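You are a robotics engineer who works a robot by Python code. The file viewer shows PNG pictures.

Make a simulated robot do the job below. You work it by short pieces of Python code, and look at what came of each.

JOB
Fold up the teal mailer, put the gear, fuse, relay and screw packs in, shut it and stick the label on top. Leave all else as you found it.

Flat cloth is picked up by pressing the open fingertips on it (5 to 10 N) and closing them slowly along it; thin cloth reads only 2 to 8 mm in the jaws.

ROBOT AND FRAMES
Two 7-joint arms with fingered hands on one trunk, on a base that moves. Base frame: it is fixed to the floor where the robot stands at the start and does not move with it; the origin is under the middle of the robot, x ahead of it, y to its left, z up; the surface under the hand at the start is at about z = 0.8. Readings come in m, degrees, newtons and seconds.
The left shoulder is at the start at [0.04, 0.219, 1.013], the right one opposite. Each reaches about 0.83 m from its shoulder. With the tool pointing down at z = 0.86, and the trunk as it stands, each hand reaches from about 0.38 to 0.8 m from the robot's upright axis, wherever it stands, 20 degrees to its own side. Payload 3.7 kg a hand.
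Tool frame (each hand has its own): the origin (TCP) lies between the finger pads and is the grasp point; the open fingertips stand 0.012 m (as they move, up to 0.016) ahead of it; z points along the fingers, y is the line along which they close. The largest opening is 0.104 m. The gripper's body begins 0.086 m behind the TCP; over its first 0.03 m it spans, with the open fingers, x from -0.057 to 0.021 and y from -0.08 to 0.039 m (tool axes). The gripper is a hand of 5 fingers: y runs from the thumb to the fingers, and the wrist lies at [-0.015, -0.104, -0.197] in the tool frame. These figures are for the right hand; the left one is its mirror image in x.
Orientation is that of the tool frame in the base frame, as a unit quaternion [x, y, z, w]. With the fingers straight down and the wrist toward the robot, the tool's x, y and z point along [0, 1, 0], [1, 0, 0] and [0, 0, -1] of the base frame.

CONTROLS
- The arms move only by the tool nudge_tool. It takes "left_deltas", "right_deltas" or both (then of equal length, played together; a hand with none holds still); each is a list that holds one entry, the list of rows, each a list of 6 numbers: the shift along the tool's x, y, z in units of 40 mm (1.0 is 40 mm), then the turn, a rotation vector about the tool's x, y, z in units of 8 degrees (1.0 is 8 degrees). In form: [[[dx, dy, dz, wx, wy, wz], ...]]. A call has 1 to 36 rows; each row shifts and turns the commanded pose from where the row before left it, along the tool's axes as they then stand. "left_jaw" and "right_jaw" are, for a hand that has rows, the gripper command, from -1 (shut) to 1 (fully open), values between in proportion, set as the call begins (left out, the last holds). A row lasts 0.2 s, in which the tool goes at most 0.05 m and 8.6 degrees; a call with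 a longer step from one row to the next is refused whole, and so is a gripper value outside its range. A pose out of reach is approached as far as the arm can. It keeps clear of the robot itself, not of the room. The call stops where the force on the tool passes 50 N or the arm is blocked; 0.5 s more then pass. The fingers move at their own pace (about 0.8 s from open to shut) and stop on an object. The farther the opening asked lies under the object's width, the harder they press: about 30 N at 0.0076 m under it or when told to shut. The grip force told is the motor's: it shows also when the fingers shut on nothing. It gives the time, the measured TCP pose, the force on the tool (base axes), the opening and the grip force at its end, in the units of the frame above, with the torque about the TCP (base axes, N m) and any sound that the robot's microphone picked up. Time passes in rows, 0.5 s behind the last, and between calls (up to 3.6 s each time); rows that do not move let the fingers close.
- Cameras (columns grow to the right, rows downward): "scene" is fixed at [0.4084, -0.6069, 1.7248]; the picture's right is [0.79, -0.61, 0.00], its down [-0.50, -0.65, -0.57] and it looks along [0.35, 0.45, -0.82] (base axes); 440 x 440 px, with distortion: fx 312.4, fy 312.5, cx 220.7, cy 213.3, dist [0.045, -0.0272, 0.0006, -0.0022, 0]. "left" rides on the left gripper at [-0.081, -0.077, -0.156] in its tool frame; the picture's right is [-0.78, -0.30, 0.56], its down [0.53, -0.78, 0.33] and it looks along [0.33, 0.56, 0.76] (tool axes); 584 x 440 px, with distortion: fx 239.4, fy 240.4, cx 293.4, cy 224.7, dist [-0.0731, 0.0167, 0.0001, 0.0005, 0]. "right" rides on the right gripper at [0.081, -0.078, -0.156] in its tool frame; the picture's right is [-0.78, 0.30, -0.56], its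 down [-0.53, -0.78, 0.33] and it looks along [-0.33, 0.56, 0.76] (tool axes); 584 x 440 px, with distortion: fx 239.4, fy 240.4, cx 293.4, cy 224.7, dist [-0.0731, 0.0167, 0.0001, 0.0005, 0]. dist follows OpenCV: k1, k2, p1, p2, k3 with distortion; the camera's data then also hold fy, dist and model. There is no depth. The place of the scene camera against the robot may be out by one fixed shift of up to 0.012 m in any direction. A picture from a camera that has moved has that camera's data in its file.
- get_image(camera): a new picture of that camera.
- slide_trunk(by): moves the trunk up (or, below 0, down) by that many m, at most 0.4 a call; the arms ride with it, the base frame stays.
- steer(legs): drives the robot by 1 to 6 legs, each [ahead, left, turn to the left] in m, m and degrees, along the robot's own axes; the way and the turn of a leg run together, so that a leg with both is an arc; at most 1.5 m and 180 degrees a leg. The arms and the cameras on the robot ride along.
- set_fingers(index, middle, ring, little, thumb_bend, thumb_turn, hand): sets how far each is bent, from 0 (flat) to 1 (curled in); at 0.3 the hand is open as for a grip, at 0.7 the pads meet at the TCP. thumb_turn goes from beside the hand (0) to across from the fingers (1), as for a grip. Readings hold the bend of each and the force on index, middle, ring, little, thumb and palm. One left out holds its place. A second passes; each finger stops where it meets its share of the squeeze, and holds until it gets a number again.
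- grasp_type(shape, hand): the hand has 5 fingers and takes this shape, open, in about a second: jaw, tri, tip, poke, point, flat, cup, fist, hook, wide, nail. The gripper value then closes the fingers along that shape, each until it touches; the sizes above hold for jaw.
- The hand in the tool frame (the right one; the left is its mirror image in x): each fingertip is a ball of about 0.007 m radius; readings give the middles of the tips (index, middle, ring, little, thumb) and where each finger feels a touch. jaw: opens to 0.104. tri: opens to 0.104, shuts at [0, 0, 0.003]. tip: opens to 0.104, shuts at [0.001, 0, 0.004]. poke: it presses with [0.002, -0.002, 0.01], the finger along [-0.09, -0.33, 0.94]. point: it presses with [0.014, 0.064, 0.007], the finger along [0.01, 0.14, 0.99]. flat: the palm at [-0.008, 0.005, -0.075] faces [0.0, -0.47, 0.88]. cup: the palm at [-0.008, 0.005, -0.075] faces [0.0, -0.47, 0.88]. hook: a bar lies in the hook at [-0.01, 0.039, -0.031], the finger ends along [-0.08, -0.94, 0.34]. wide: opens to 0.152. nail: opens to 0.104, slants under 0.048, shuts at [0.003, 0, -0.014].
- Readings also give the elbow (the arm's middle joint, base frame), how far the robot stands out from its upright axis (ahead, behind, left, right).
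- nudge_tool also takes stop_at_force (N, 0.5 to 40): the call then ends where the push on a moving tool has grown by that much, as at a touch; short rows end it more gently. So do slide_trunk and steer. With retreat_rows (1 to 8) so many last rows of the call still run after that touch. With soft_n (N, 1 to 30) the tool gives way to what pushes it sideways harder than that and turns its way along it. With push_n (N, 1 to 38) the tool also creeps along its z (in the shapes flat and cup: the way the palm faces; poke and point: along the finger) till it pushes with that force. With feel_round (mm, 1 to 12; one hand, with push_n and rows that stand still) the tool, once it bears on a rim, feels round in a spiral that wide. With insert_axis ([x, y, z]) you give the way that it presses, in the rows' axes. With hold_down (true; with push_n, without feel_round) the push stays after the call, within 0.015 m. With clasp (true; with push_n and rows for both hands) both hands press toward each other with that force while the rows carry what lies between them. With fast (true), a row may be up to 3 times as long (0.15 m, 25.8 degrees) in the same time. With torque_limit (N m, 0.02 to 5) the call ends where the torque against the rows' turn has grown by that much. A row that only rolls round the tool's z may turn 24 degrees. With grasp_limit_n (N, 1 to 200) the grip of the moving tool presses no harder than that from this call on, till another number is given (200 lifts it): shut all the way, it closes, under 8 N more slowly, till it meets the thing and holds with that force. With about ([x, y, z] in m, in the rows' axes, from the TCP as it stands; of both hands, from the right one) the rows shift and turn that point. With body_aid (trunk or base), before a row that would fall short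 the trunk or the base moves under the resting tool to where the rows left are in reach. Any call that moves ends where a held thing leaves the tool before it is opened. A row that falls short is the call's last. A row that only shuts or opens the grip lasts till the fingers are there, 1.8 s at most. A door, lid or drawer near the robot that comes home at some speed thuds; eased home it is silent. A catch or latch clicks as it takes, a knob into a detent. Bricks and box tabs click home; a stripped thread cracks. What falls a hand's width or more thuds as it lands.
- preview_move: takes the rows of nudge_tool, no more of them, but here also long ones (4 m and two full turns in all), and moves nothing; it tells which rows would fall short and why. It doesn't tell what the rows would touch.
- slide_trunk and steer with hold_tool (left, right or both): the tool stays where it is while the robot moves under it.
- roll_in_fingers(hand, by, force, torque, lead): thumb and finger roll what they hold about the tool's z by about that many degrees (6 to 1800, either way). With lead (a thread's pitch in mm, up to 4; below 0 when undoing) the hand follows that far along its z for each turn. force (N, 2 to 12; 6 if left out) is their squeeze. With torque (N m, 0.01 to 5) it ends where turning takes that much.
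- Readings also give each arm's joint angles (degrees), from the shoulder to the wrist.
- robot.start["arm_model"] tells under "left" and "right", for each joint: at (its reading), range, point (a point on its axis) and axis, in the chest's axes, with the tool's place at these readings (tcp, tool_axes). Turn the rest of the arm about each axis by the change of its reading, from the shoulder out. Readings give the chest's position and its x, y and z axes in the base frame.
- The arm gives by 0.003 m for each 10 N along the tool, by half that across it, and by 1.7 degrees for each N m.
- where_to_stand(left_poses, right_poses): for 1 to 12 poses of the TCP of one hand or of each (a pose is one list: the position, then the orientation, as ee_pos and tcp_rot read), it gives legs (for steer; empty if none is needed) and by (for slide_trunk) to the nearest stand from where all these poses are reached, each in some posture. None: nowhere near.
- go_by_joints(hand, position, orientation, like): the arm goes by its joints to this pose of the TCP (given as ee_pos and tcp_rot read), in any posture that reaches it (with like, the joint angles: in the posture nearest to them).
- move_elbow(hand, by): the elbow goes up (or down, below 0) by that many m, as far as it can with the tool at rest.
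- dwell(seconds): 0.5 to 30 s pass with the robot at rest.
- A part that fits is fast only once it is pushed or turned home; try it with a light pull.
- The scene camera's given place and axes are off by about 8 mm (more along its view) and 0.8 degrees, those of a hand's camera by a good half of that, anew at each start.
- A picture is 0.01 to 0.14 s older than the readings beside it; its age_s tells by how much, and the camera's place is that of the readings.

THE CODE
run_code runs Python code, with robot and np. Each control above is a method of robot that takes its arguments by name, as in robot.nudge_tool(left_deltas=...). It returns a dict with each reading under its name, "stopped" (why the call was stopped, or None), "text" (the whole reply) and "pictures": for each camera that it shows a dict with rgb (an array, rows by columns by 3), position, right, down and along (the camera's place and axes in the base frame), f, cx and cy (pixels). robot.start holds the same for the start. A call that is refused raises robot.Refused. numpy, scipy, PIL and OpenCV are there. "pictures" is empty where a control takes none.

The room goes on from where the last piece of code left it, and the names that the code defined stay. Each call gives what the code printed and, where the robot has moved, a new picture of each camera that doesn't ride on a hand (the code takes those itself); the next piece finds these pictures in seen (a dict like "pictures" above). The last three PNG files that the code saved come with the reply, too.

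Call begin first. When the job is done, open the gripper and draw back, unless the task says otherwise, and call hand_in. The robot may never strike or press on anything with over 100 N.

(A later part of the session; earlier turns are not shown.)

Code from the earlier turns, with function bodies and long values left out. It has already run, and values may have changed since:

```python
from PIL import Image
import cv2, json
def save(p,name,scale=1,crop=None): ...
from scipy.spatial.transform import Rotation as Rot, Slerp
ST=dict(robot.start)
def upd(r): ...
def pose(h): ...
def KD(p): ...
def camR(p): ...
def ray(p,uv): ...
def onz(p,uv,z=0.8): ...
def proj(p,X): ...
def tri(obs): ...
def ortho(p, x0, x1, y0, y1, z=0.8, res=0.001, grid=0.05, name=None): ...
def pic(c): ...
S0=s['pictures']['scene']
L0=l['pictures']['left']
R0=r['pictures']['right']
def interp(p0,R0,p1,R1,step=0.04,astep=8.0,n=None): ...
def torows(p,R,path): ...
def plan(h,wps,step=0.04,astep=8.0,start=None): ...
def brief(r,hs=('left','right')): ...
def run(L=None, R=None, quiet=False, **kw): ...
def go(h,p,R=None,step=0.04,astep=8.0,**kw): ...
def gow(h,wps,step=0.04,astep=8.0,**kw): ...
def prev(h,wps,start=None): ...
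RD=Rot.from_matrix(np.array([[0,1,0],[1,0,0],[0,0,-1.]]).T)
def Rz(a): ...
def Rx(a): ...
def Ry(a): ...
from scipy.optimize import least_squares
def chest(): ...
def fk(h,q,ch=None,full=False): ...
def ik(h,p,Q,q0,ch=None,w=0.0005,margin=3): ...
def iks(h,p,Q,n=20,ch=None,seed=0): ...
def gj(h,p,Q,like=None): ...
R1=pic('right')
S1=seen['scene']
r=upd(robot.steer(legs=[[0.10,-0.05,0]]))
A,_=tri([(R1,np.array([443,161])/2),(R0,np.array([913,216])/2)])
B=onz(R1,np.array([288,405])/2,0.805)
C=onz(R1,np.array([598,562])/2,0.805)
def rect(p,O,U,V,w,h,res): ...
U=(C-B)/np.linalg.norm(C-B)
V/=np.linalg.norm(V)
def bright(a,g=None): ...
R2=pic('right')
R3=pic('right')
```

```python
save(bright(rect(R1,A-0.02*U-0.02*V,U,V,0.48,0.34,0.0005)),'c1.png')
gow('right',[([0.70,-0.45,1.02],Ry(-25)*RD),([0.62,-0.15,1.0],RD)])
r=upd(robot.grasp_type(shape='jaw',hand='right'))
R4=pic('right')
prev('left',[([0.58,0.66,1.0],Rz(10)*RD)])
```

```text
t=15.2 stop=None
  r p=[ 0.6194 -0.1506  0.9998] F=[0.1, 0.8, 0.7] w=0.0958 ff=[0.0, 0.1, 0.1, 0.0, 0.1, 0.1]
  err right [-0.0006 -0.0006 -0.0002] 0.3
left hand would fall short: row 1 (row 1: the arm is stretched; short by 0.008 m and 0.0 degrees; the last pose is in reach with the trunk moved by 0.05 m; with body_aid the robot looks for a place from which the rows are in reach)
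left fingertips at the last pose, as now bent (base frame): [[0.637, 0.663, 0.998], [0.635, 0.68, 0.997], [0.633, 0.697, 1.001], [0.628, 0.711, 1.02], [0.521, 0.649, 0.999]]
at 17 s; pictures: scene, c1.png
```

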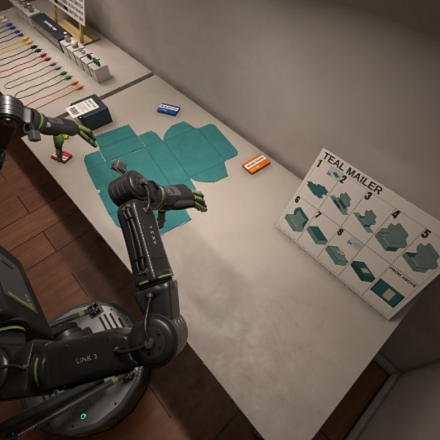

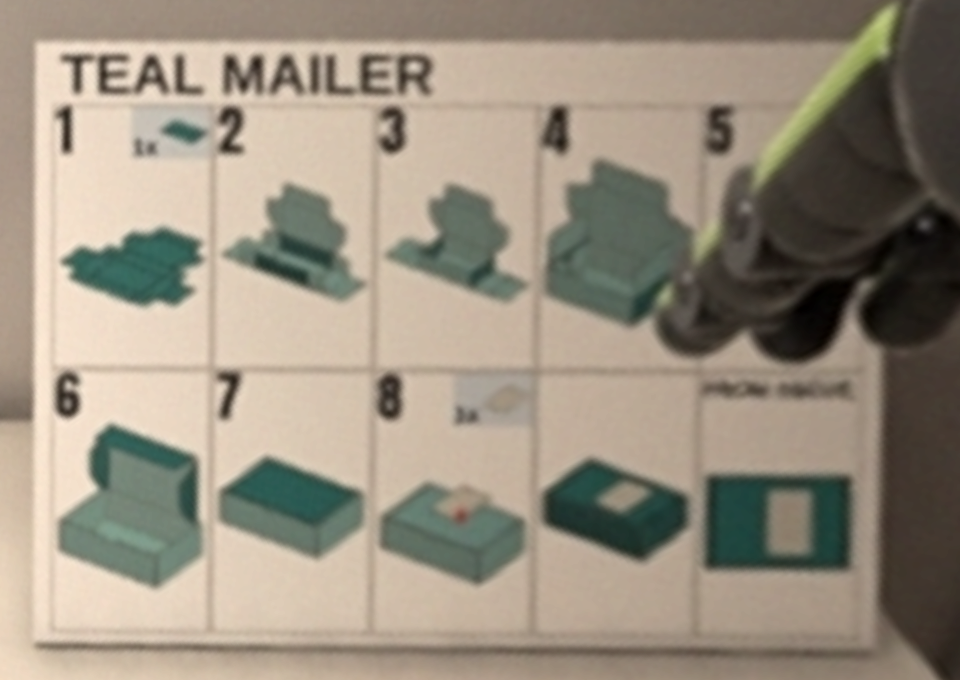

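```python
print('leg',onz(L0,np.array([715,675])/2,0.0),onz(L0,np.array([380,828])/2,0.0))
go('left',[0.50,0.29,1.03],RD)
r=upd(robot.steer(legs=[[0.0,0.30,0]])); brief(r); print(r['robot x, y, heading'],r['stands out'])
L1=pic('left');R5=pic('right')
go('left',[0.55,0.72,1.0],RD)
L2=pic('left'); save(L2,'l.png',2); save(L1,'l1.png',2)
```

```text
leg [0.4291 0.6533 0.    ] [0.3863 1.8685 0.    ]
t=18.0 stop=None
  l p=[0.4988 0.2886 1.0326] F=[-0.3, 0.4, 0.2] w=0.1036 ff=[0.0, 0.0, 0.1, 0.0, 0.0, 0.0]
  err left [-0.0012 -0.0014  0.0026] 0.1
t=20.3 stop=None
  l p=[0.5023 0.5884 1.0316] F=[0.4, -0.3, 0.3] w=0.1036 ff=[0.0, 0.1, 0.1, 0.0, 0.0, 0.0]
  r p=[0.6181 0.1506 0.9996] F=[0.2, -0.3, 0.9] w=0.1028 ff=[0.0, 0.0, 0.0, 0.1, 0.0, 0.1]
[0.097, 0.256, -0.5] [0.595, 0.419, 0.578, 0.439]
t=21.7 stop=None
  l p=[0.5479 0.7223 0.9997] F=[-0.3, 0.1, -1.3] w=0.1036 ff=[0.0, 0.0, 0.0, 0.1, 0.1, 0.0]
  err left [-0.0021  0.0023 -0.0003] 0.2
at 22 s; pictures: scene, l.png, l1.png
```

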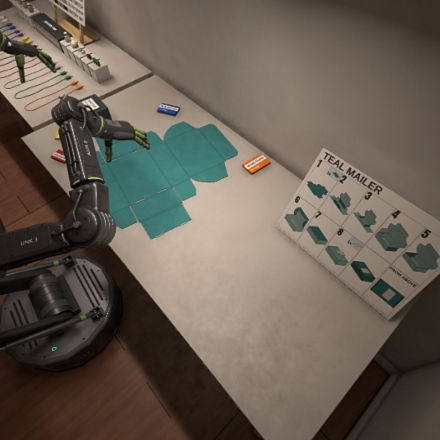

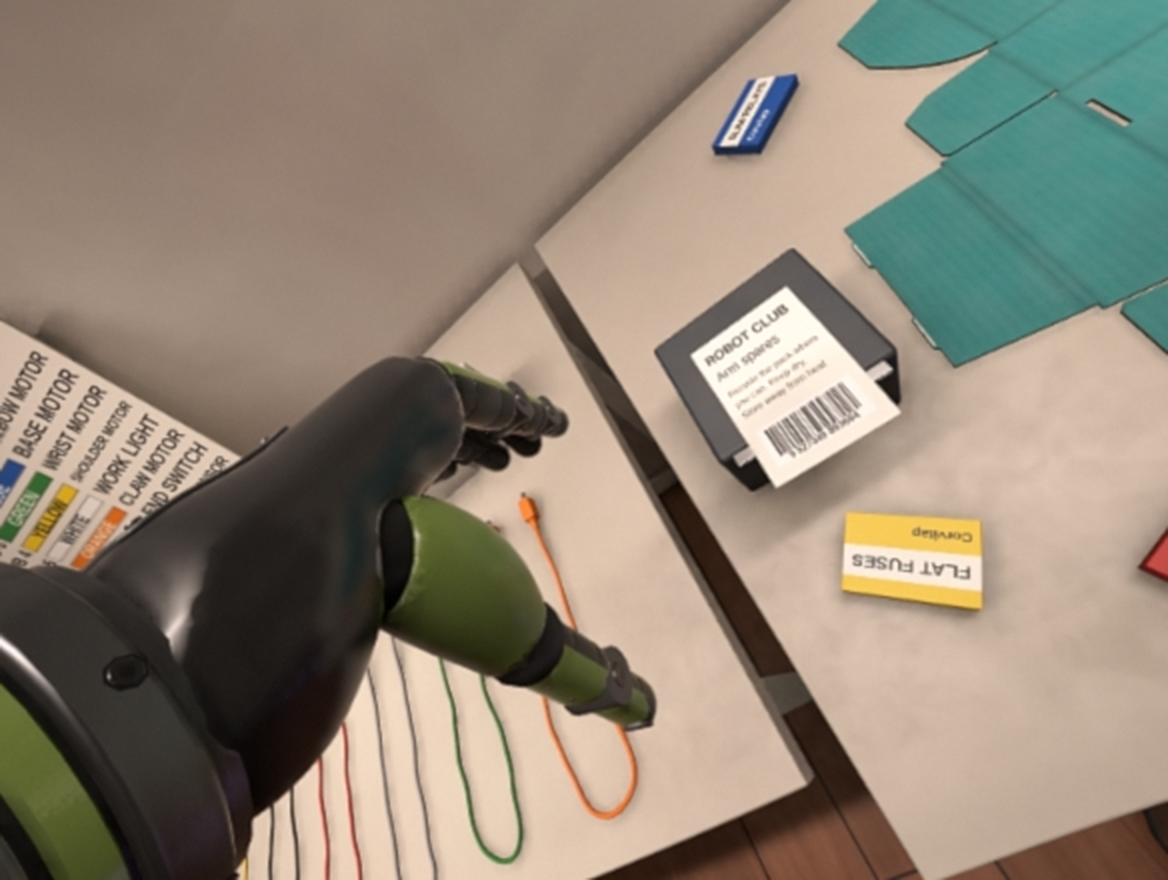

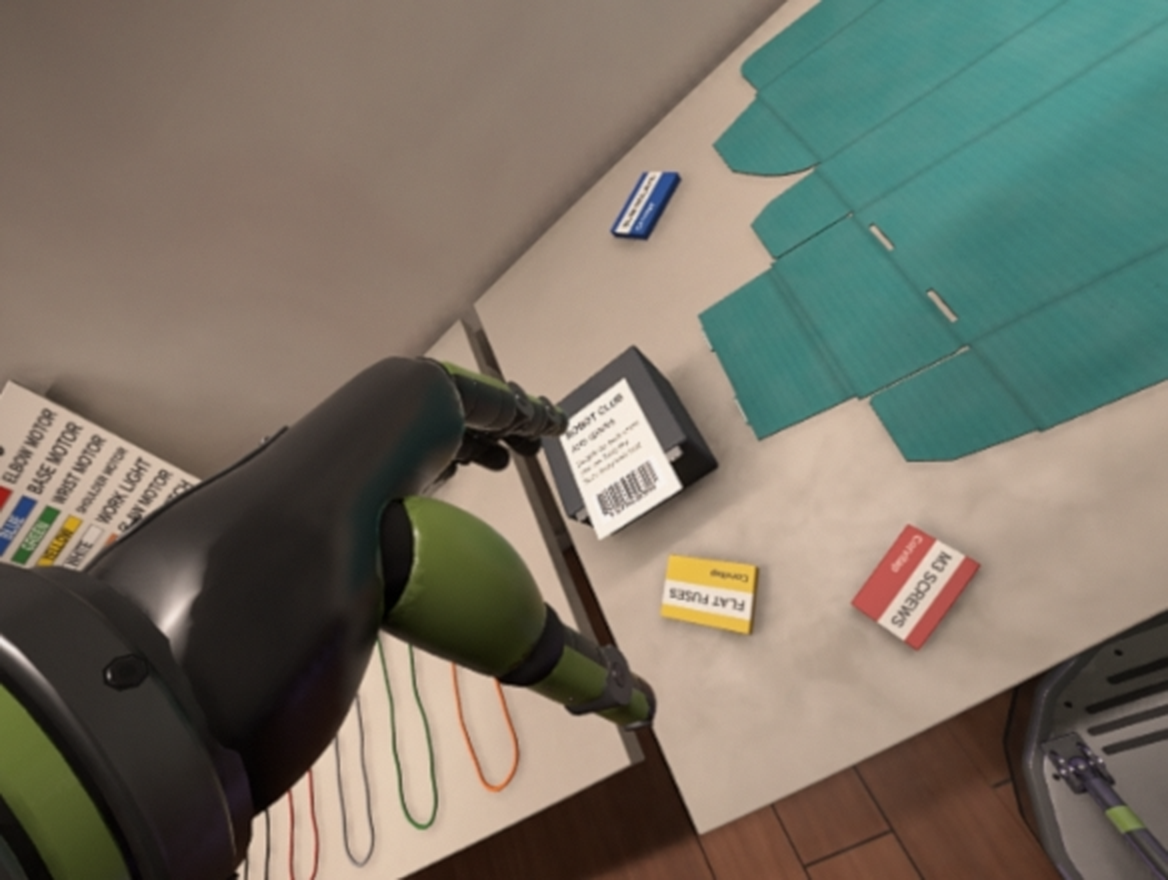

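```python
def snap(c):
    p=dict(pic(c))
    if c!='scene': p['tcp']=pose(c)
    p['cam']=c
    return p
CAL=[]
def both(l=None,r=None,step=0.04,astep=8.0,**kw):
    # l, r: (pos,Rot); played in equal numbers of rows
    n=1
    for h,x in(('left',l),('right',r)):
        if x is not None: n=max(n,len(plan(h,[x],step,astep)))
    P={}
    for h,x in(('left',l),('right',r)):
        if x is not None:
            p,Q=pose(h); P['L' if h=='left' else 'R']=interp(p,Q,np.array(x[0],float),x[1] if x[1] is not None else Q,n=n)
    return run(**P,**kw)
def dwell(s=0.5,q=True):
    r=upd(robot.dwell(seconds=s))
    if not q: brief(r)
    return r
for lp,rp in [(([0.62,0.46,1.0],RD),([0.62,0.0,1.0],RD)),
              (([0.68,0.42,0.92],Rz(-30)*RD),([0.66,0.04,0.92],Rz(30)*RD)),
              (([0.74,0.48,1.02],Rz(10)*RD),([0.74,-0.02,1.02],Rz(-10)*RD)),
              (([0.55,0.40,0.90],Rz(-10)*Ry(-15)*RD),([0.55,0.05,0.90],Rz(10)*Ry(-15)*RD)),
              (([0.62,0.40,1.0],Rz(-45)*RD),([0.60,0.04,1.0],Rz(45)*RD))]:
    both(lp,rp); dwell()
    CAL+=[snap('left'),snap('right')]
def sheet(ps,name,cols=2,scale=1):
    ims=[p['rgb'] if isinstance(p,dict) else p for p in ps]
    h=max(i.shape[0] for i in ims);w=max(i.shape[1] for i in ims)
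    rows=(len(ims)+cols-1)//cols; o=np.zeros((rows*h,cols*w,3),np.uint8)
    for k,i in enumerate(ims): o[k//cols*h:k//cols*h+i.shape[0],k%cols*w:k%cols*w+i.shape[1]]=i
    save(o,name,scale)
sheet(CAL[:4],'a.png');sheet(CAL[4:],'b.png')
```

```text
t=24.2 stop=None
  l p=[0.6205 0.4605 0.9999] F=[-0.2, 0.5, 0.7] w=0.1036 ff=[0.0, 0.0, 0.0, 0.0, 0.0, 0.0]
  r p=[ 0.6202 -0.0007  1.0012] F=[0.0, 0.1, -1.1] w=0.1028 ff=[0.1, 0.0, 0.1, 0.0, 0.1, 0.1]
  err left [ 0.0005  0.0005 -0.0001] 0.2
  err right [ 0.0002 -0.0007  0.0012] 0.3
t=26.5 stop=None
  l p=[0.6822 0.4183 0.9207] F=[0.1, -1.0, -0.3] w=0.1036 ff=[0.1, 0.0, 0.0, 0.1, 0.0, 0.1]
  r p=[0.6582 0.0388 0.9191] F=[-0.4, -0.6, 0.3] w=0.1028 ff=[0.0, 0.0, 0.0, 0.0, 0.0, 0.1]
  err left [ 0.0022 -0.0017  0.0007] 0.4
  err right [-0.0018 -0.0012 -0.0009] 0.3
t=28.7 stop=None
  l p=[0.7406 0.483  1.0208] F=[0.3, 0.1, 0.2] w=0.1036 ff=[0.1, 0.1, 0.0, 0.1, 0.0, 0.0]
  r p=[ 0.7402 -0.0203  1.0183] F=[0.4, -1.0, 0.0] w=0.1028 ff=[0.0, 0.0, 0.0, 0.0, 0.0, 0.1]
  err left [0.0006 0.003  0.0008] 0.3
  err right [ 0.0002 -0.0003 -0.0017] 0.3
t=31.1 stop=None
  l p=[0.549  0.3977 0.9   ] F=[0.4, 0.5, -0.2] w=0.1036 ff=[0.0, 0.0, 0.0, 0.0, 0.0, 0.0]
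  r p=[0.5519 0.0501 0.9014] F=[0.5, 0.5, -0.2] w=0.1028 ff=[0.0, 0.1, 0.0, 0.1, 0.0, 0.0]
  err left [-0.001  -0.0023  0.    ] 0.2
  err right [0.0019 0.0001 0.0014] 0.3
t=33.1 stop=None
  l p=[0.6181 0.3976 0.9996] F=[-0.5, 0.3, -0.1] w=0.1036 ff=[0.0, 0.1, 0.0, 0.0, 0.0, 0.0]
  r p=[0.5988 0.0407 0.9984] F=[0.4, -0.3, 0.9] w=0.1028 ff=[0.0, 0.1, 0.0, 0.0, 0.0, 0.0]
  err left [-0.0019 -0.0024 -0.0004] 0.4
  err right [-0.0012  0.0007 -0.0016] 0.4
at 34 s; pictures: scene, a.png, b.png
```

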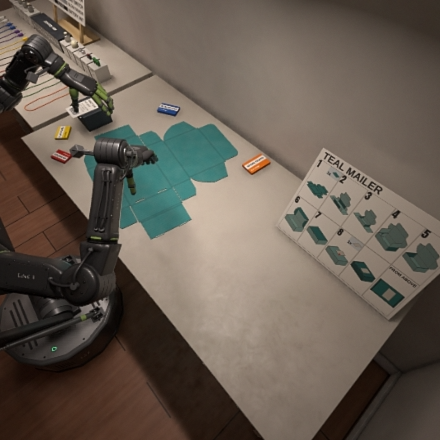

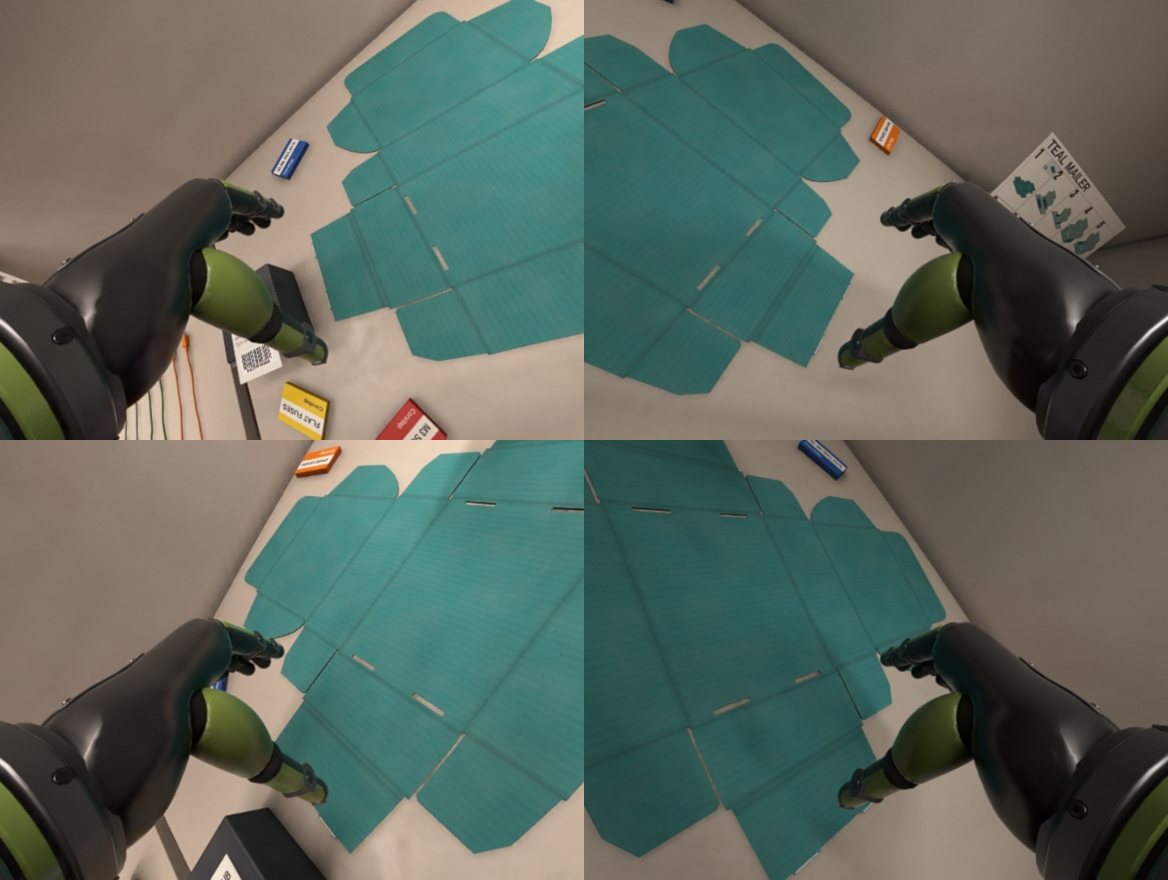

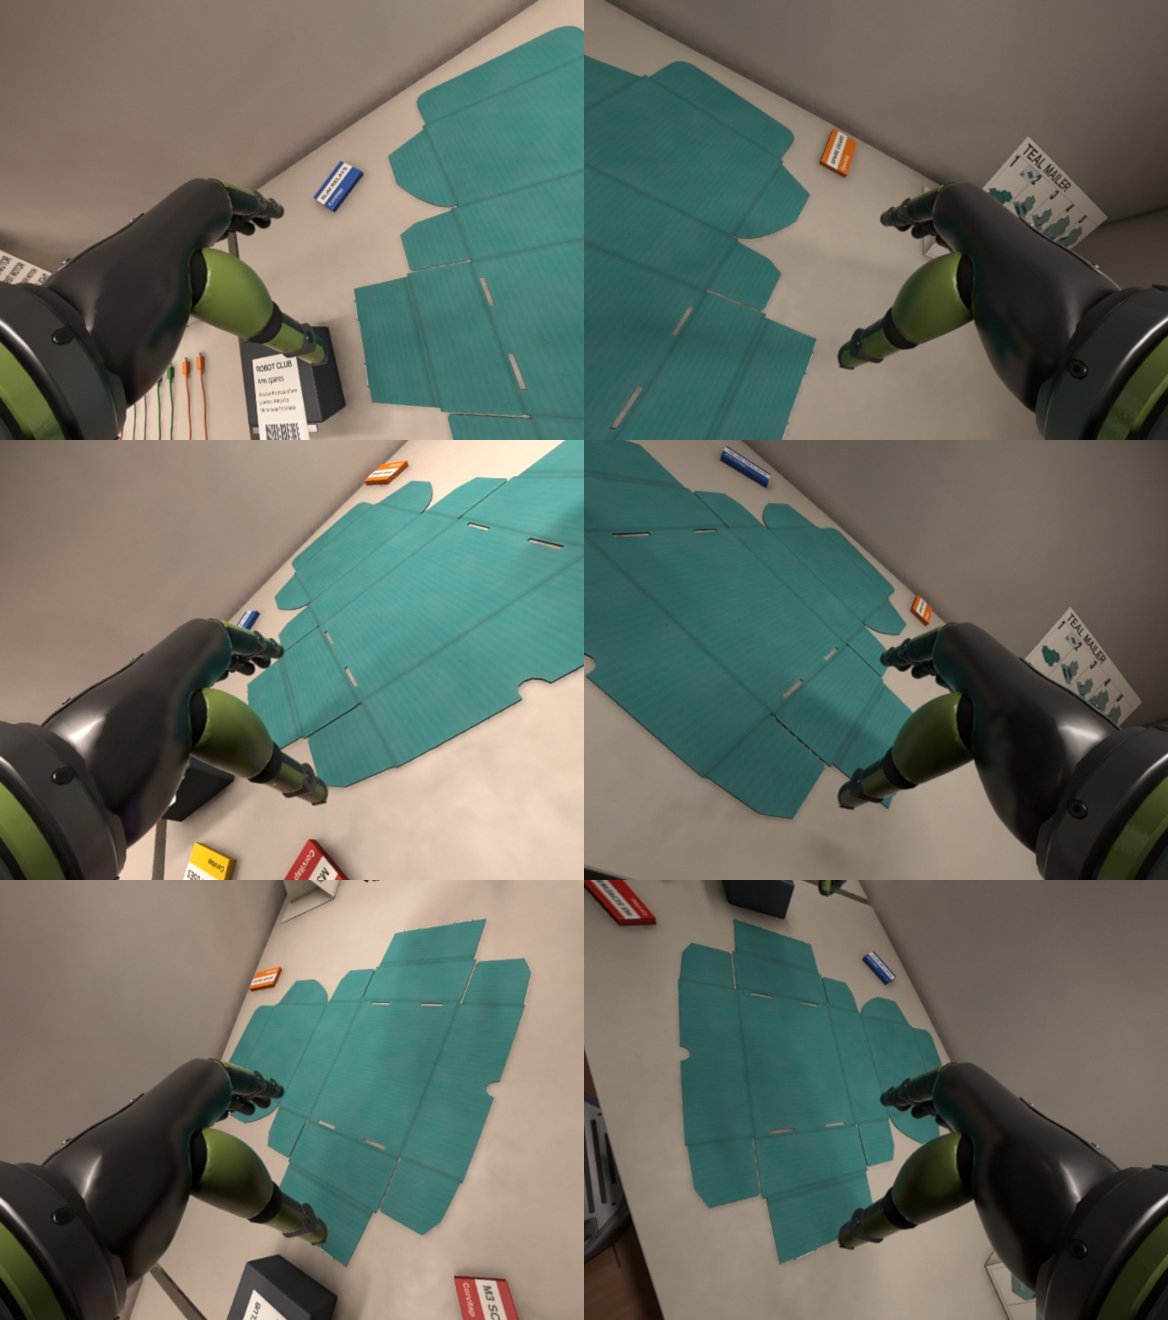

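```python
def tips(h):
    p,Q=pose(h); return p+Q.apply(np.array(ST[h+'_fingertips']))
both(([0.66,0.24,0.85],RD),([0.60,-0.15,0.85],RD))
for h in('right','left'):
    p,Q=pose(h)
    r=go(h,[p[0],p[1],0.80],RD,step=0.002,stop_at_force=3)
    dwell(0.5,False); print(tips(h))
    p,Q=pose(h)
    go(h,[p[0],p[1],0.86],RD)
```

```text
t=35.5 stop=None
  l p=[0.6603 0.2434 0.8538] F=[-0.3, -0.5, -0.4] w=0.1036 ff=[0.0, 0.0, 0.0, 0.1, 0.1, 0.0]
  r p=[ 0.5978 -0.1489  0.852 ] F=[0.5, -0.4, 0.6] w=0.1028 ff=[0.0, 0.0, 0.0, 0.0, 0.0, 0.0]
  err left [0.0003 0.0034 0.0038] 0.2
  err right [-0.0022  0.0011  0.002 ] 0.2
t=40.5 stop=stopped in row 22 (right hand): the force on the tool changed by as much as was asked; the commanded pose now lies on the row's line, as far along as the tool got
  r p=[ 0.599  -0.1497  0.8112] F=[-0.6, 0.6, 1.8] w=0.1030 ff=[0.0, 2.3, 0.0, 0.0, 0.0, 0.0]
  err right [ 0.0012 -0.0008  0.0112] 0.5
t=41.0 stop=None
  l p=[0.6603 0.2417 0.8527] F=[-0.3, 0.1, -0.2] w=0.1036 ff=[0.1, 0.0, 0.0, 0.0, 0.1, 0.0]
  r p=[ 0.5988 -0.1488  0.8119] F=[-0.3, 0.4, 0.6] w=0.1031 ff=[0.1, 1.6, 0.0, 0.0, 0.0, 0.0]
[[ 0.6525 -0.1428  0.8087]
 [ 0.6575 -0.1596  0.8086]
 [ 0.6579 -0.1771  0.8125]
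 [ 0.6523 -0.1907  0.8306]
 [ 0.5402 -0.1493  0.8097]]
t=42.3 stop=None
  r p=[ 0.6003 -0.1493  0.8582] F=[0.7, 0.5, -0.4] w=0.1031 ff=[0.0, 0.1, 0.0, 0.0, 0.0, 0.0]
  err right [ 0.0015 -0.0005 -0.0018] 0.3
t=47.2 stop=stopped in row 22 (left hand): the force on the tool changed by as much as was asked; the commanded pose now lies on the row's line, as far along as the tool got
  l p=[0.6611 0.2422 0.8142] F=[-0.3, 0.5, 0.5] w=0.1036 ff=[0.1, 1.1, 0.1, 0.1, 0.0, 0.1]
  err left [0.0009 0.0006 0.0142] 0.5
t=47.8 stop=None
  l p=[0.661  0.2421 0.8143] F=[0.2, -0.8, 0.4] w=0.1037 ff=[0.0, 1.3, 0.1, 0.0, 0.0, 0.0]
  r p=[ 0.5969 -0.1482  0.86  ] F=[-0.2, -0.1, 0.8] w=0.1031 ff=[0.1, 0.1, 0.0, 0.1, 0.1, 0.0]
[[0.7192 0.2366 0.8114]
 [0.7203 0.2535 0.8102]
 [0.7215 0.2705 0.8147]
 [0.7173 0.2857 0.8338]
 [0.6019 0.2424 0.8117]]
t=49.0 stop=None
  l p=[0.66   0.2425 0.8593] F=[-0.5, 0.4, 0.5] w=0.1037 ff=[0.1, 0.0, 0.0, 0.0, 0.0, 0.0]
  err left [-0.001   0.0004 -0.0007] 0.3
at 49 s; pictures: scene
```

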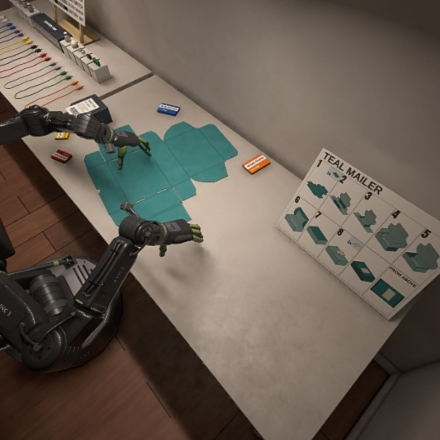

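```python
CORR={'left':np.zeros(6),'right':np.zeros(6),'scene':np.zeros(6)}
def cor(p,c=None):
    c=CORR[p['cam']] if c is None else c
    if 'raw' in p: p=p['raw']
    M=camR(p); M2=M@Rot.from_rotvec(c[:3]).as_matrix()
    q=dict(p); q['raw']=p; q['position']=np.array(p['position'])+M@c[3:]; q['right'],q['down'],q['along']=M2.T
    return q
for p,c in((L0,'left'),(L1,'left'),(L2,'left'),(R0,'right'),(R4,'right'),(R5,'right'),(S1,'scene'),(S0,'scene')): p['cam']=c
VIEWS=CAL+[L0,L1,L2,R0,R4,S1]
def teal(im):
    im=im.astype(np.float32); return np.clip(((im[...,1]-im[...,0])/(im.sum(2)+30)*3+0.05)/0.5,0,1)
feat0=np.array([[0.543,0.449],[0.486,0.07],[0.505,0.249],[0.632,0.357],[0.722,0.347],[0.603,0.114],[0.693,0.103],[0.845,0.335],[0.813,0.088],[0.985,0.386],[0.948,0.026],[1.075,0.292],[1.052,0.08],[0.776,0.517],[0.835,0.42],[0.785,0.01],[0.553,0.035],[0.712,-0.05],[0.551,-0.058],[0.622,0.532],[0.768,0.425],[0.722,0.015]])
def patch(p,c,hw,z=0.803,res=0.0005):
    im=ortho(p,c[0]-hw,c[0]+hw,c[1]-hw,c[1]+hw,z,res,grid=0); 
    return teal(im),(im.sum(2)>0).all() and np.percentile(im.astype(float).sum(2),3)>90
def bundle(obs,pts,cams):
    def f(x):
        cs={c:x[6*i:6*i+6] for i,c in enumerate(cams)}; X=x[6*len(cams):].reshape(-1,3); out=[]
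        for vi,ids,uv in obs:
            out.append((proj(cor(VIEWS[vi],cs[VIEWS[vi]['cam']]),X[ids])-uv).ravel())
        out.append((X[:,2]-0.803)/0.002)
        for c in cams: out.append(cs[c]/np.array([0.015]*3+[0.008]*3))
        return np.concatenate(out)
    s=least_squares(f,np.r_[np.concatenate([CORR[c] for c in cams]),pts.ravel()],loss='soft_l1',f_scale=0.7)
    return s
pts=np.c_[feat0,np.full(len(feat0),0.803)]
ref=cor(CAL[8])
for it in range(3):
    obs=[]
    T=[]
    for k,X in enumerate(pts):
        best=None
        for cand in ([CAL[8],CAL[9],L0,R0] if it else [L0,CAL[8]]):
            t,ok=patch(cor(cand),X,0.022)
            if ok: best=t;break
        T.append(best)
    for vi,v in enumerate(VIEWS):
        p=cor(v); ids=[];uvs=[]
        for k,X in enumerate(pts):
            if T[k] is None: continue
            hw=0.022+(0.032 if it==0 else 0.008)
            im,_=patch(p,X,hw)
            m=cv2.matchTemplate(im,T[k],cv2.TM_CCOEFF_NORMED); _,mx,_,loc=cv2.minMaxLoc(m)
            c=np.array([X[0]+(hw-0.022)-loc[1]*0.0005,X[1]+(hw-0.022)-loc[0]*0.0005,0.803])
            if mx>0.8 and patch(p,c,0.02)[1]: ids.append(k);uvs.append(proj(p,c)[0])
        if ids: obs.append((vi,np.array(ids),np.array(uvs)))
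    cams=['left','right','scene']
    s=bundle(obs,pts,cams)
    for i,c in enumerate(cams): CORR[c]=s.x[6*i:6*i+6]
    pts=s.x[18:].reshape(-1,3)
    print(it,[(o[0],len(o[1])) for o in obs],np.median(np.abs(s.fun)),np.percentile(np.abs(s.fun),90)); print(CORR)
print(pts)
```

```text
0 [(0, 13), (1, 15), (2, 11), (3, 14), (4, 9), (5, 9), (6, 17), (7, 17), (8, 20), (9, 21), (10, 18), (11, 10), (12, 7), (13, 13), (14, 8), (15, 22)] 0.2337687149948806 0.9565381409808112
{'left': array([-0.003 ,  0.0089, -0.0008,  0.0025, -0.0007,  0.0034]), 'right': array([ 0.0006,  0.0041, -0.0006, -0.0002, -0.0055,  0.0003]), 'scene': array([-0.0131, -0.0052, -0.0031,  0.005 ,  0.0004,  0.0198])}
1 [(0, 11), (1, 13), (2, 10), (3, 12), (4, 8), (5, 8), (6, 16), (7, 15), (8, 20), (9, 19), (10, 16), (11, 9), (12, 7), (13, 12), (14, 8), (15, 21)] 0.20480398547820755 0.682153419042524
{'left': array([-0.0033,  0.0087, -0.0009,  0.0025, -0.0008,  0.0035]), 'right': array([ 0.001 ,  0.0035,  0.0007,  0.0002, -0.0054,  0.0007]), 'scene': array([-0.0134, -0.0027, -0.0034,  0.003 ,  0.0009,  0.0141])}
2 [(0, 11), (1, 13), (2, 10), (3, 12), (4, 8), (5, 8), (6, 16), (7, 15), (8, 20), (9, 19), (10, 16), (11, 9), (12, 7), (13, 12), (14, 8), (15, 21)] 0.20350928173675698 0.6644534468643088
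{'left': array([-0.0035,  0.0089, -0.0008,  0.0025, -0.0009,  0.0035]), 'right': array([ 0.0012,  0.0038,  0.0007,  0.0001, -0.0052,  0.0007]), 'scene': array([-0.0139, -0.0027, -0.0029,  0.0031,  0.0006,  0.0136])}
[[ 0.5382  0.4436  0.803 ]
 [ 0.4814  0.0722  0.8032]
 [ 0.5008  0.2478  0.8028]
 [ 0.625   0.353   0.803 ]
 [ 0.713   0.3433  0.803 ]
 [ 0.599   0.1141  0.8025]
 [ 0.6879  0.1022  0.8024]
 [ 0.8322  0.331   0.8024]
 [ 0.8049  0.0852  0.8026]
 [ 0.9647  0.3808  0.803 ]
 [ 0.9388  0.0331  0.8029]
 [ 1.0528  0.288   0.803 ]
 [ 1.0377  0.0844  0.8029]
 [ 0.765   0.5099  0.8029]
 [ 0.8225  0.4144  0.8029]
 [ 0.7773  0.0114  0.8031]
 [ 0.5487  0.0354  0.8031]
 [ 0.7064 -0.0421  0.8029]
 [ 0.5454 -0.0536  0.8031]
 [ 0.6187  0.53    0.8028]
 [ 0.7586  0.4207  0.8024]
 [ 0.7168  0.0144  0.803 ]]
at 49 s; pictures: none, as the robot has not moved
```

```python
def snap(c):
    p=dict(pic(c)); p['cam']=c
    return cor(p)
BOX={'o':np.array([0.6565,0.2282,0.0]),'a':-6.3}
def W(u,v,z): return BOX['o']+Rz(BOX['a']).apply([u,v,0])+np.array([0,0,0.801+z])
def Bc(X): 
    x=Rz(-BOX['a']).apply(np.array(X)-BOX['o']); return x-np.array([0,0,0.801])
def orthoB(p,u0,u1,v0,v1,z=0.002,res=0.0005,grid=0.02,name=None):
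    us=np.arange(u1,u0,-res); vs=np.arange(v1,v0,-res); UU,VV=np.meshgrid(us,vs,indexing='ij')
    X=BOX['o']+Rz(BOX['a']).apply(np.stack([UU.ravel(),VV.ravel(),np.full(UU.size,0.801+z)],1))
    uv=proj(p,X).astype(np.float32)
    im=cv2.remap(np.ascontiguousarray(p['rgb']),uv[:,0].reshape(UU.shape),uv[:,1].reshape(UU.shape),cv2.INTER_CUBIC)
    if grid: im=gridB(im,u0,u1,v0,v1,res,grid)
    if name: Image.fromarray(im).save(name)
    return im
def gridB(im,u0,u1,v0,v1,res,grid):
    im=np.ascontiguousarray(im); ov=im.copy()
    for x in np.arange(np.ceil(u0/grid)*grid,u1,grid):
        r=int(round((u1-x)/res)); cv2.line(ov,(0,r),(im.shape[1],r),(255,255,0),1)
        for i in(im,ov): cv2.putText(i,'%d'%round(x*1000),(2,r-2),0,0.4,(255,0,0),1)
    for y in np.arange(np.ceil(v0/grid)*grid,v1,grid):
        c=int(round((v1-y)/res)); cv2.line(ov,(c,0),(c,im.shape[0]),(255,255,0),1)
        for i in(im,ov): cv2.putText(i,'%d'%round(y*1000),(c+2,12),0,0.4,(255,0,0),1)
    return cv2.addWeighted(ov,0.2,im,0.8,0)
ims=np.array([orthoB(cor(v),-0.19,0.41,-0.32,0.32,grid=0) for v in CAL+[L0,R0]]).astype(np.float32)
ims[(ims.sum(3)<100)]=np.nan
import warnings; warnings.simplefilter('ignore')
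for k in range(len(ims)):
    t=teal(np.nan_to_num(ims[k]))>0.6; ims[k]*=np.array([60,140,130])/np.nanmedian(ims[k][t],0)
med=np.nan_to_num(np.nanmedian(ims,0)).clip(0,255).astype(np.uint8)
Image.fromarray(gridB(med,-0.19,0.41,-0.32,0.32,0.0005,0.02)).save('m.png')
```

```text
at 49 s; pictures: m.png
```

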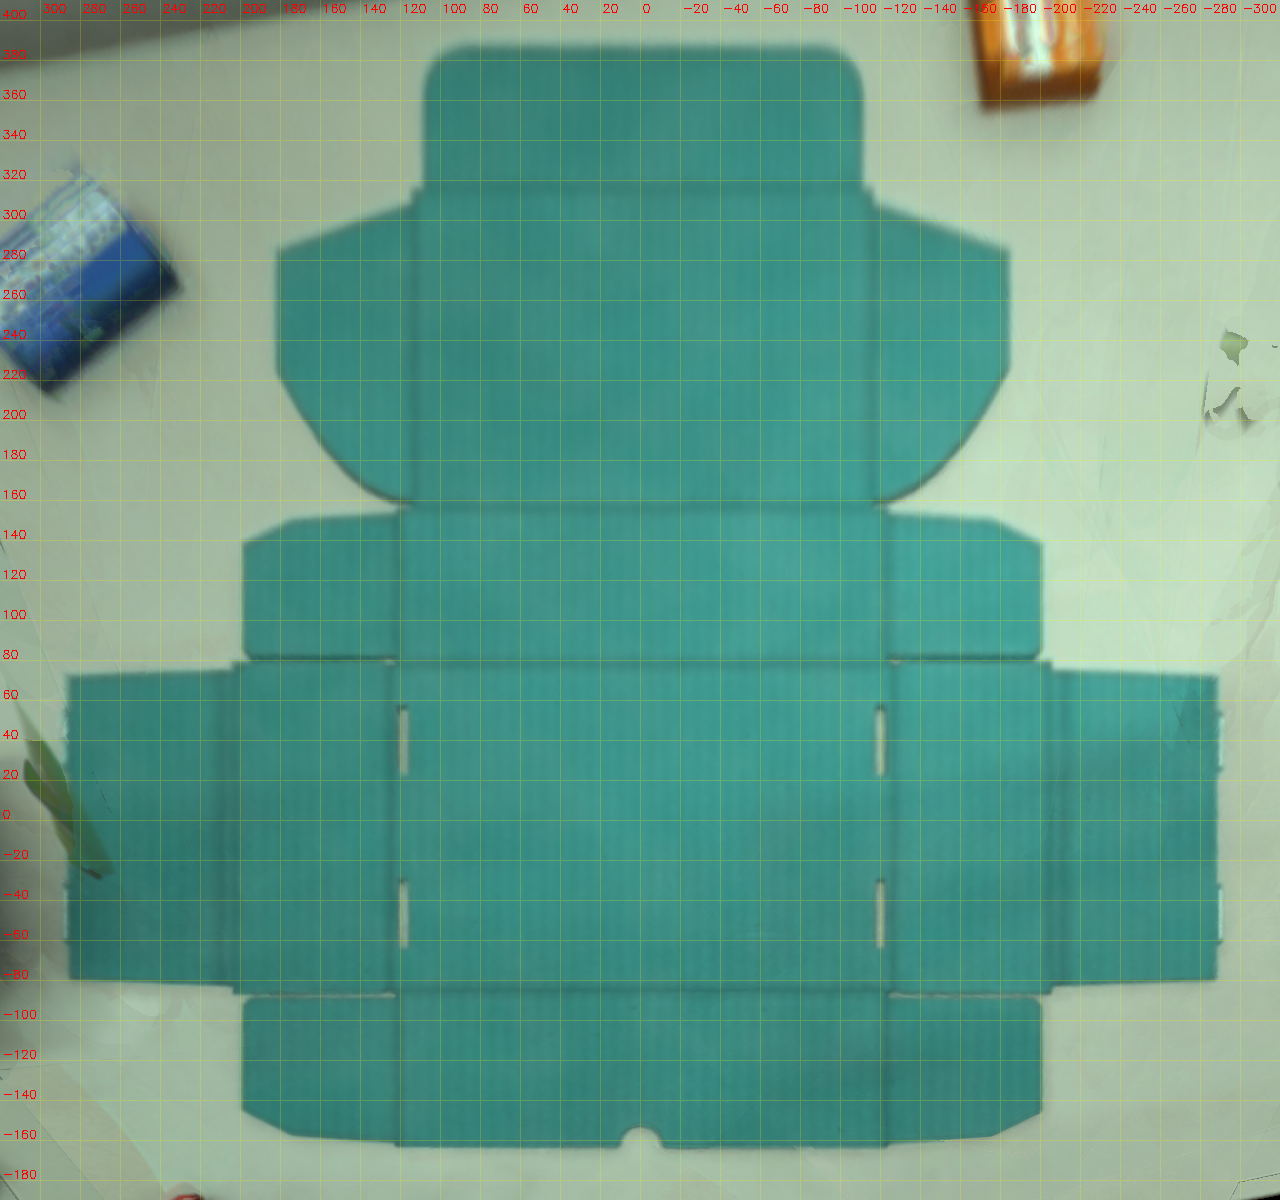

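```python
BOX['o']=BOX['o']+Rz(BOX['a']).apply([-0.0035,-0.001,0])
print(BOX)
CMD={'left':None,'right':None}
def cpose(h):
    p,Q=pose(h)
    if CMD[h] is not None:
        c,C=CMD[h]
        if np.linalg.norm(c-p)<0.012 and np.degrees((C.inv()*Q).magnitude())<4: return c.copy(),C
    return p,Q
def plan(h,wps,step=0.04,astep=8.0,start=None):
    p,R=start or cpose(h); path=[]
    for w in wps:
        q=np.array(w[0],float); Q=w[1] if w[1] is not None else R
        path+=interp(p,R,q,Q,w[2] if len(w)>2 else step,astep); p,R=q,Q
    return path
def run(L=None,R=None,quiet=False,**kw):
    n=max(len(L or []),len(R or []))
    P={h:(list(x)+[x[-1]]*(n-len(x))) for h,x in(('left',L),('right',R)) if x}
    cur={h:cpose(h) for h in P}
    for i in range(0,n,36):
        a={}
        for h in P:
            a[h+'_deltas']=[torows(*cur[h],P[h][i:i+36])]; cur[h]=P[h][min(i+35,n-1)]
        r=upd(robot.nudge_tool(**a,**kw))
        if r['stopped']: break
    for h in P: CMD[h]=None if (r['stopped'] or 'push_n' in kw or 'soft_n' in kw or 'short' in r['text']) else (np.array(cur[h][0],float),cur[h][1])
    if not quiet:
        brief(r,list(P))
        for h in P:
            p,Q=pose(h); print('  err',h,(p-P[h][-1][0]).round(4),round(np.degrees((Q.inv()*P[h][-1][1]).magnitude()),1),np.round(r[h+'_joint angles']))
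    return r
def both(l=None,r=None,step=0.04,astep=8.0,**kw):
    n=1
    for h,x in(('left',l),('right',r)):
        if x is not None: n=max(n,len(plan(h,[x],step,astep)))
    P={}
    for h,x in(('left',l),('right',r)):
        if x is not None:
            p,Q=cpose(h); P['L' if h=='left' else 'R']=interp(p,Q,np.array(x[0],float),x[1] if x[1] is not None else Q,n=n)
    return run(**P,**kw)
def jaw(h,w,n=3,wmax=0.104,**kw):
    return run(**{'L' if h=='left' else 'R':[cpose(h)]*n},**{h+'_jaw':float(np.clip(2*w/wmax-1,-1,1))},**kw)
def shape(h,s): return upd(robot.grasp_type(shape=s,hand=h))
def fingers(h,**kw): return upd(robot.set_fingers(hand=h,**kw))
both(([0.66,0.30,0.95],RD),([0.62,-0.05,0.92],RD))
both(([0.64,0.30,0.93],Rz(-75)*Ry(-25)*RD),([0.66,0.10,0.90],RD))
shape('right','nail'); ims=[]
for w in(0.06,0.045,0.03,0.0):
    r=jaw('right',w,quiet=True); print(w,r['right_width'],r['right_bend'],r['right_fingertips']); ims.append(snap('left'))
sheet(ims,'a.png')
```

```text
{'o': array([0.6529, 0.2276, 0.    ]), 'a': -6.3}
t=50.1 stop=None
  l p=[0.6595 0.3024 0.9505] F=[-0.3, -0.4, -0.2] w=0.1037 ff=[0.0, 0.1, 0.0, 0.0, 0.0, 0.0]
  r p=[ 0.62   -0.0487  0.9208] F=[-0.4, 0.1, -0.4] w=0.1031 ff=[0.1, 0.0, 0.0, 0.0, 0.0, 0.0]
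  err left [-0.0005  0.0024  0.0005] 0.6 [  87.   18.  -60.   90.   52. -102.   58.]
  err right [0.     0.0013 0.0008] 0.2 [ 84.  62. -62. 106.  69. -84.  40.]
t=53.1 stop=None
  l p=[0.6408 0.301  0.9309] F=[0.5, 0.0, 0.1] w=0.1037 ff=[0.0, 0.1, 0.1, 0.0, 0.0, 0.0]
  r p=[0.6613 0.0999 0.8989] F=[-0.3, 0.6, 0.2] w=0.1031 ff=[0.0, 0.0, 0.0, 0.0, 0.0, 0.0]
  err left [0.0008 0.001  0.0009] 0.5 [ 66.  32. -41.  88.  97. -68. -31.]
  err right [ 0.0013 -0.0001 -0.0011] 0.1 [ 86.  38. -69. 100.  58. -88.  55.]
0.06 0.06 [0.5, 0.93, 0.95, 0.96, 0.38, 1.0] [[-0.0001, 0.0369, -0.0053], [-0.0084, -0.0036, -0.0474], [-0.0246, -0.008, -0.0547], [-0.0352, -0.0081, -0.0628], [-0.0002, -0.0372, -0.0058]]
0.045 0.0449 [0.62, 0.93, 0.95, 0.96, 0.4, 1.0] [[0.0008, 0.0295, -0.0135], [-0.0084, -0.0036, -0.0474], [-0.0245, -0.0075, -0.0554], [-0.0368, -0.0086, -0.0611], [0.0011, -0.0303, -0.0146]]
0.03 0.0298 [0.71, 0.93, 0.95, 0.96, 0.5, 1.0] [[0.0024, 0.0209, -0.0148], [-0.0084, -0.0036, -0.0474], [-0.0245, -0.0075, -0.0554], [-0.0362, -0.0081, -0.0618], [0.0022, -0.0234, -0.0152]]
0.0 0.0 [0.77, 0.95, 0.97, 0.98, 0.51, 1.0] [[0.0036, 0.0028, -0.0142], [-0.0088, -0.0034, -0.0492], [-0.0242, -0.0074, -0.0586], [-0.036, -0.0087, -0.0658], [0.0018, -0.0072, -0.0152]]
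at 61 s; pictures: scene, a.png
```

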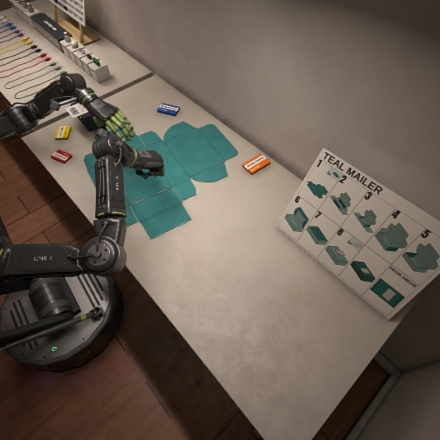

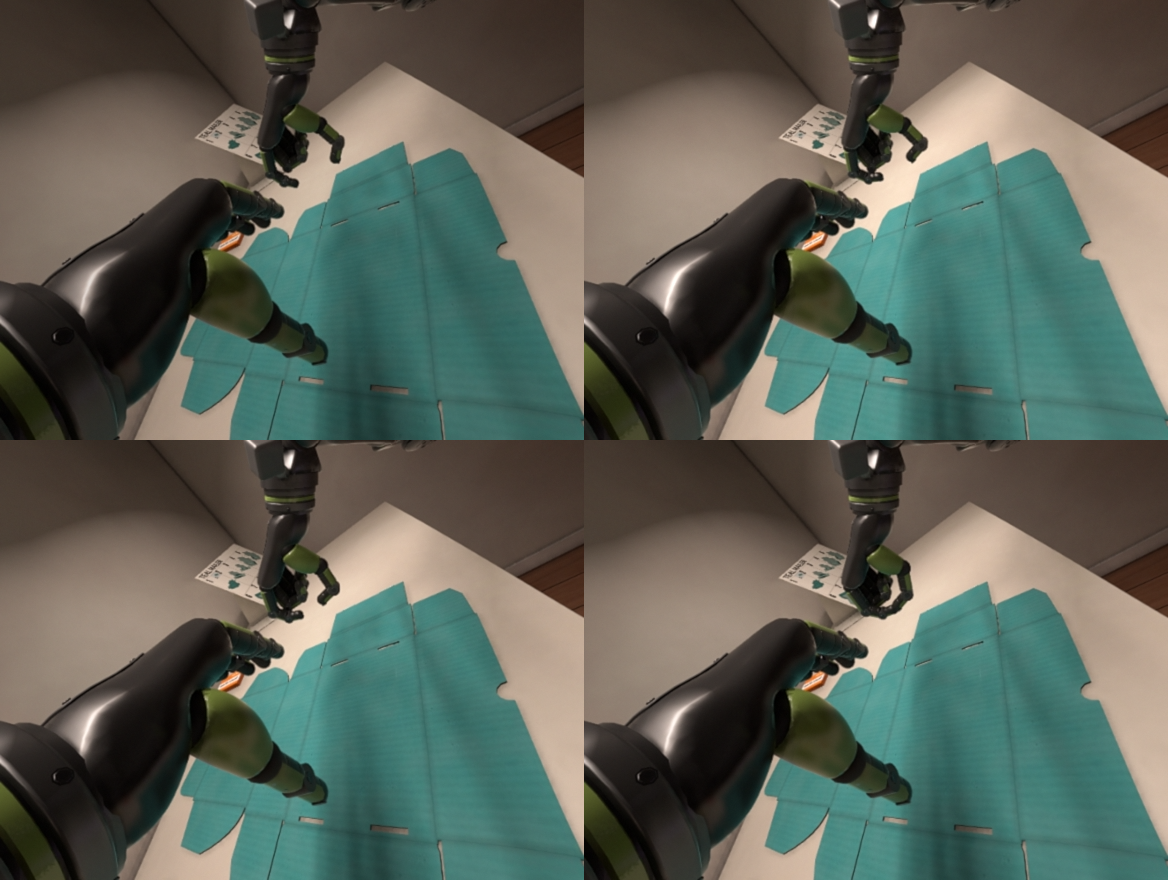

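```python
def handview(p,h,x=0.0,res=0.0003,yr=(-0.1,0.1),zr=(-0.13,0.03),ps=None):
    P,Q=ps or pose(h); ex,ey,ez=Q.as_matrix().T
    im=rect(p,P+x*ex+yr[0]*ey+zr[0]*ez,ey,ez,yr[1]-yr[0],zr[1]-zr[0],res); im=np.clip((im/255.)**0.6*290,0,255).astype(np.uint8); ov=im.copy()
    for y in np.arange(np.ceil(yr[0]/0.02)*0.02,yr[1],0.02):
        c=int((y-yr[0])/res); cv2.line(ov,(c,0),(c,im.shape[0]),(255,255,0),1); cv2.putText(im,'%d'%round(y*1000),(c+2,12),0,0.4,(255,0,0),1);cv2.putText(ov,'%d'%round(y*1000),(c+2,12),0,0.4,(255,0,0),1)
    for z in np.arange(np.ceil(zr[0]/0.02)*0.02,zr[1],0.02):
        c=int((z-zr[0])/res); cv2.line(ov,(0,c),(im.shape[1],c),(255,255,0),1); cv2.putText(im,'%d'%round(z*1000),(2,c),0,0.4,(255,0,0),1);cv2.putText(ov,'%d'%round(z*1000),(2,c),0,0.4,(255,0,0),1)
    return cv2.addWeighted(ov,0.25,im,0.75,0)
sheet([handview(p,'right') for p in ims],'a.png')
p=snap('right'); save(p,'r.png',4,(220,160,440,360))
```

```text
at 61 s; pictures: a.png, r.png
```

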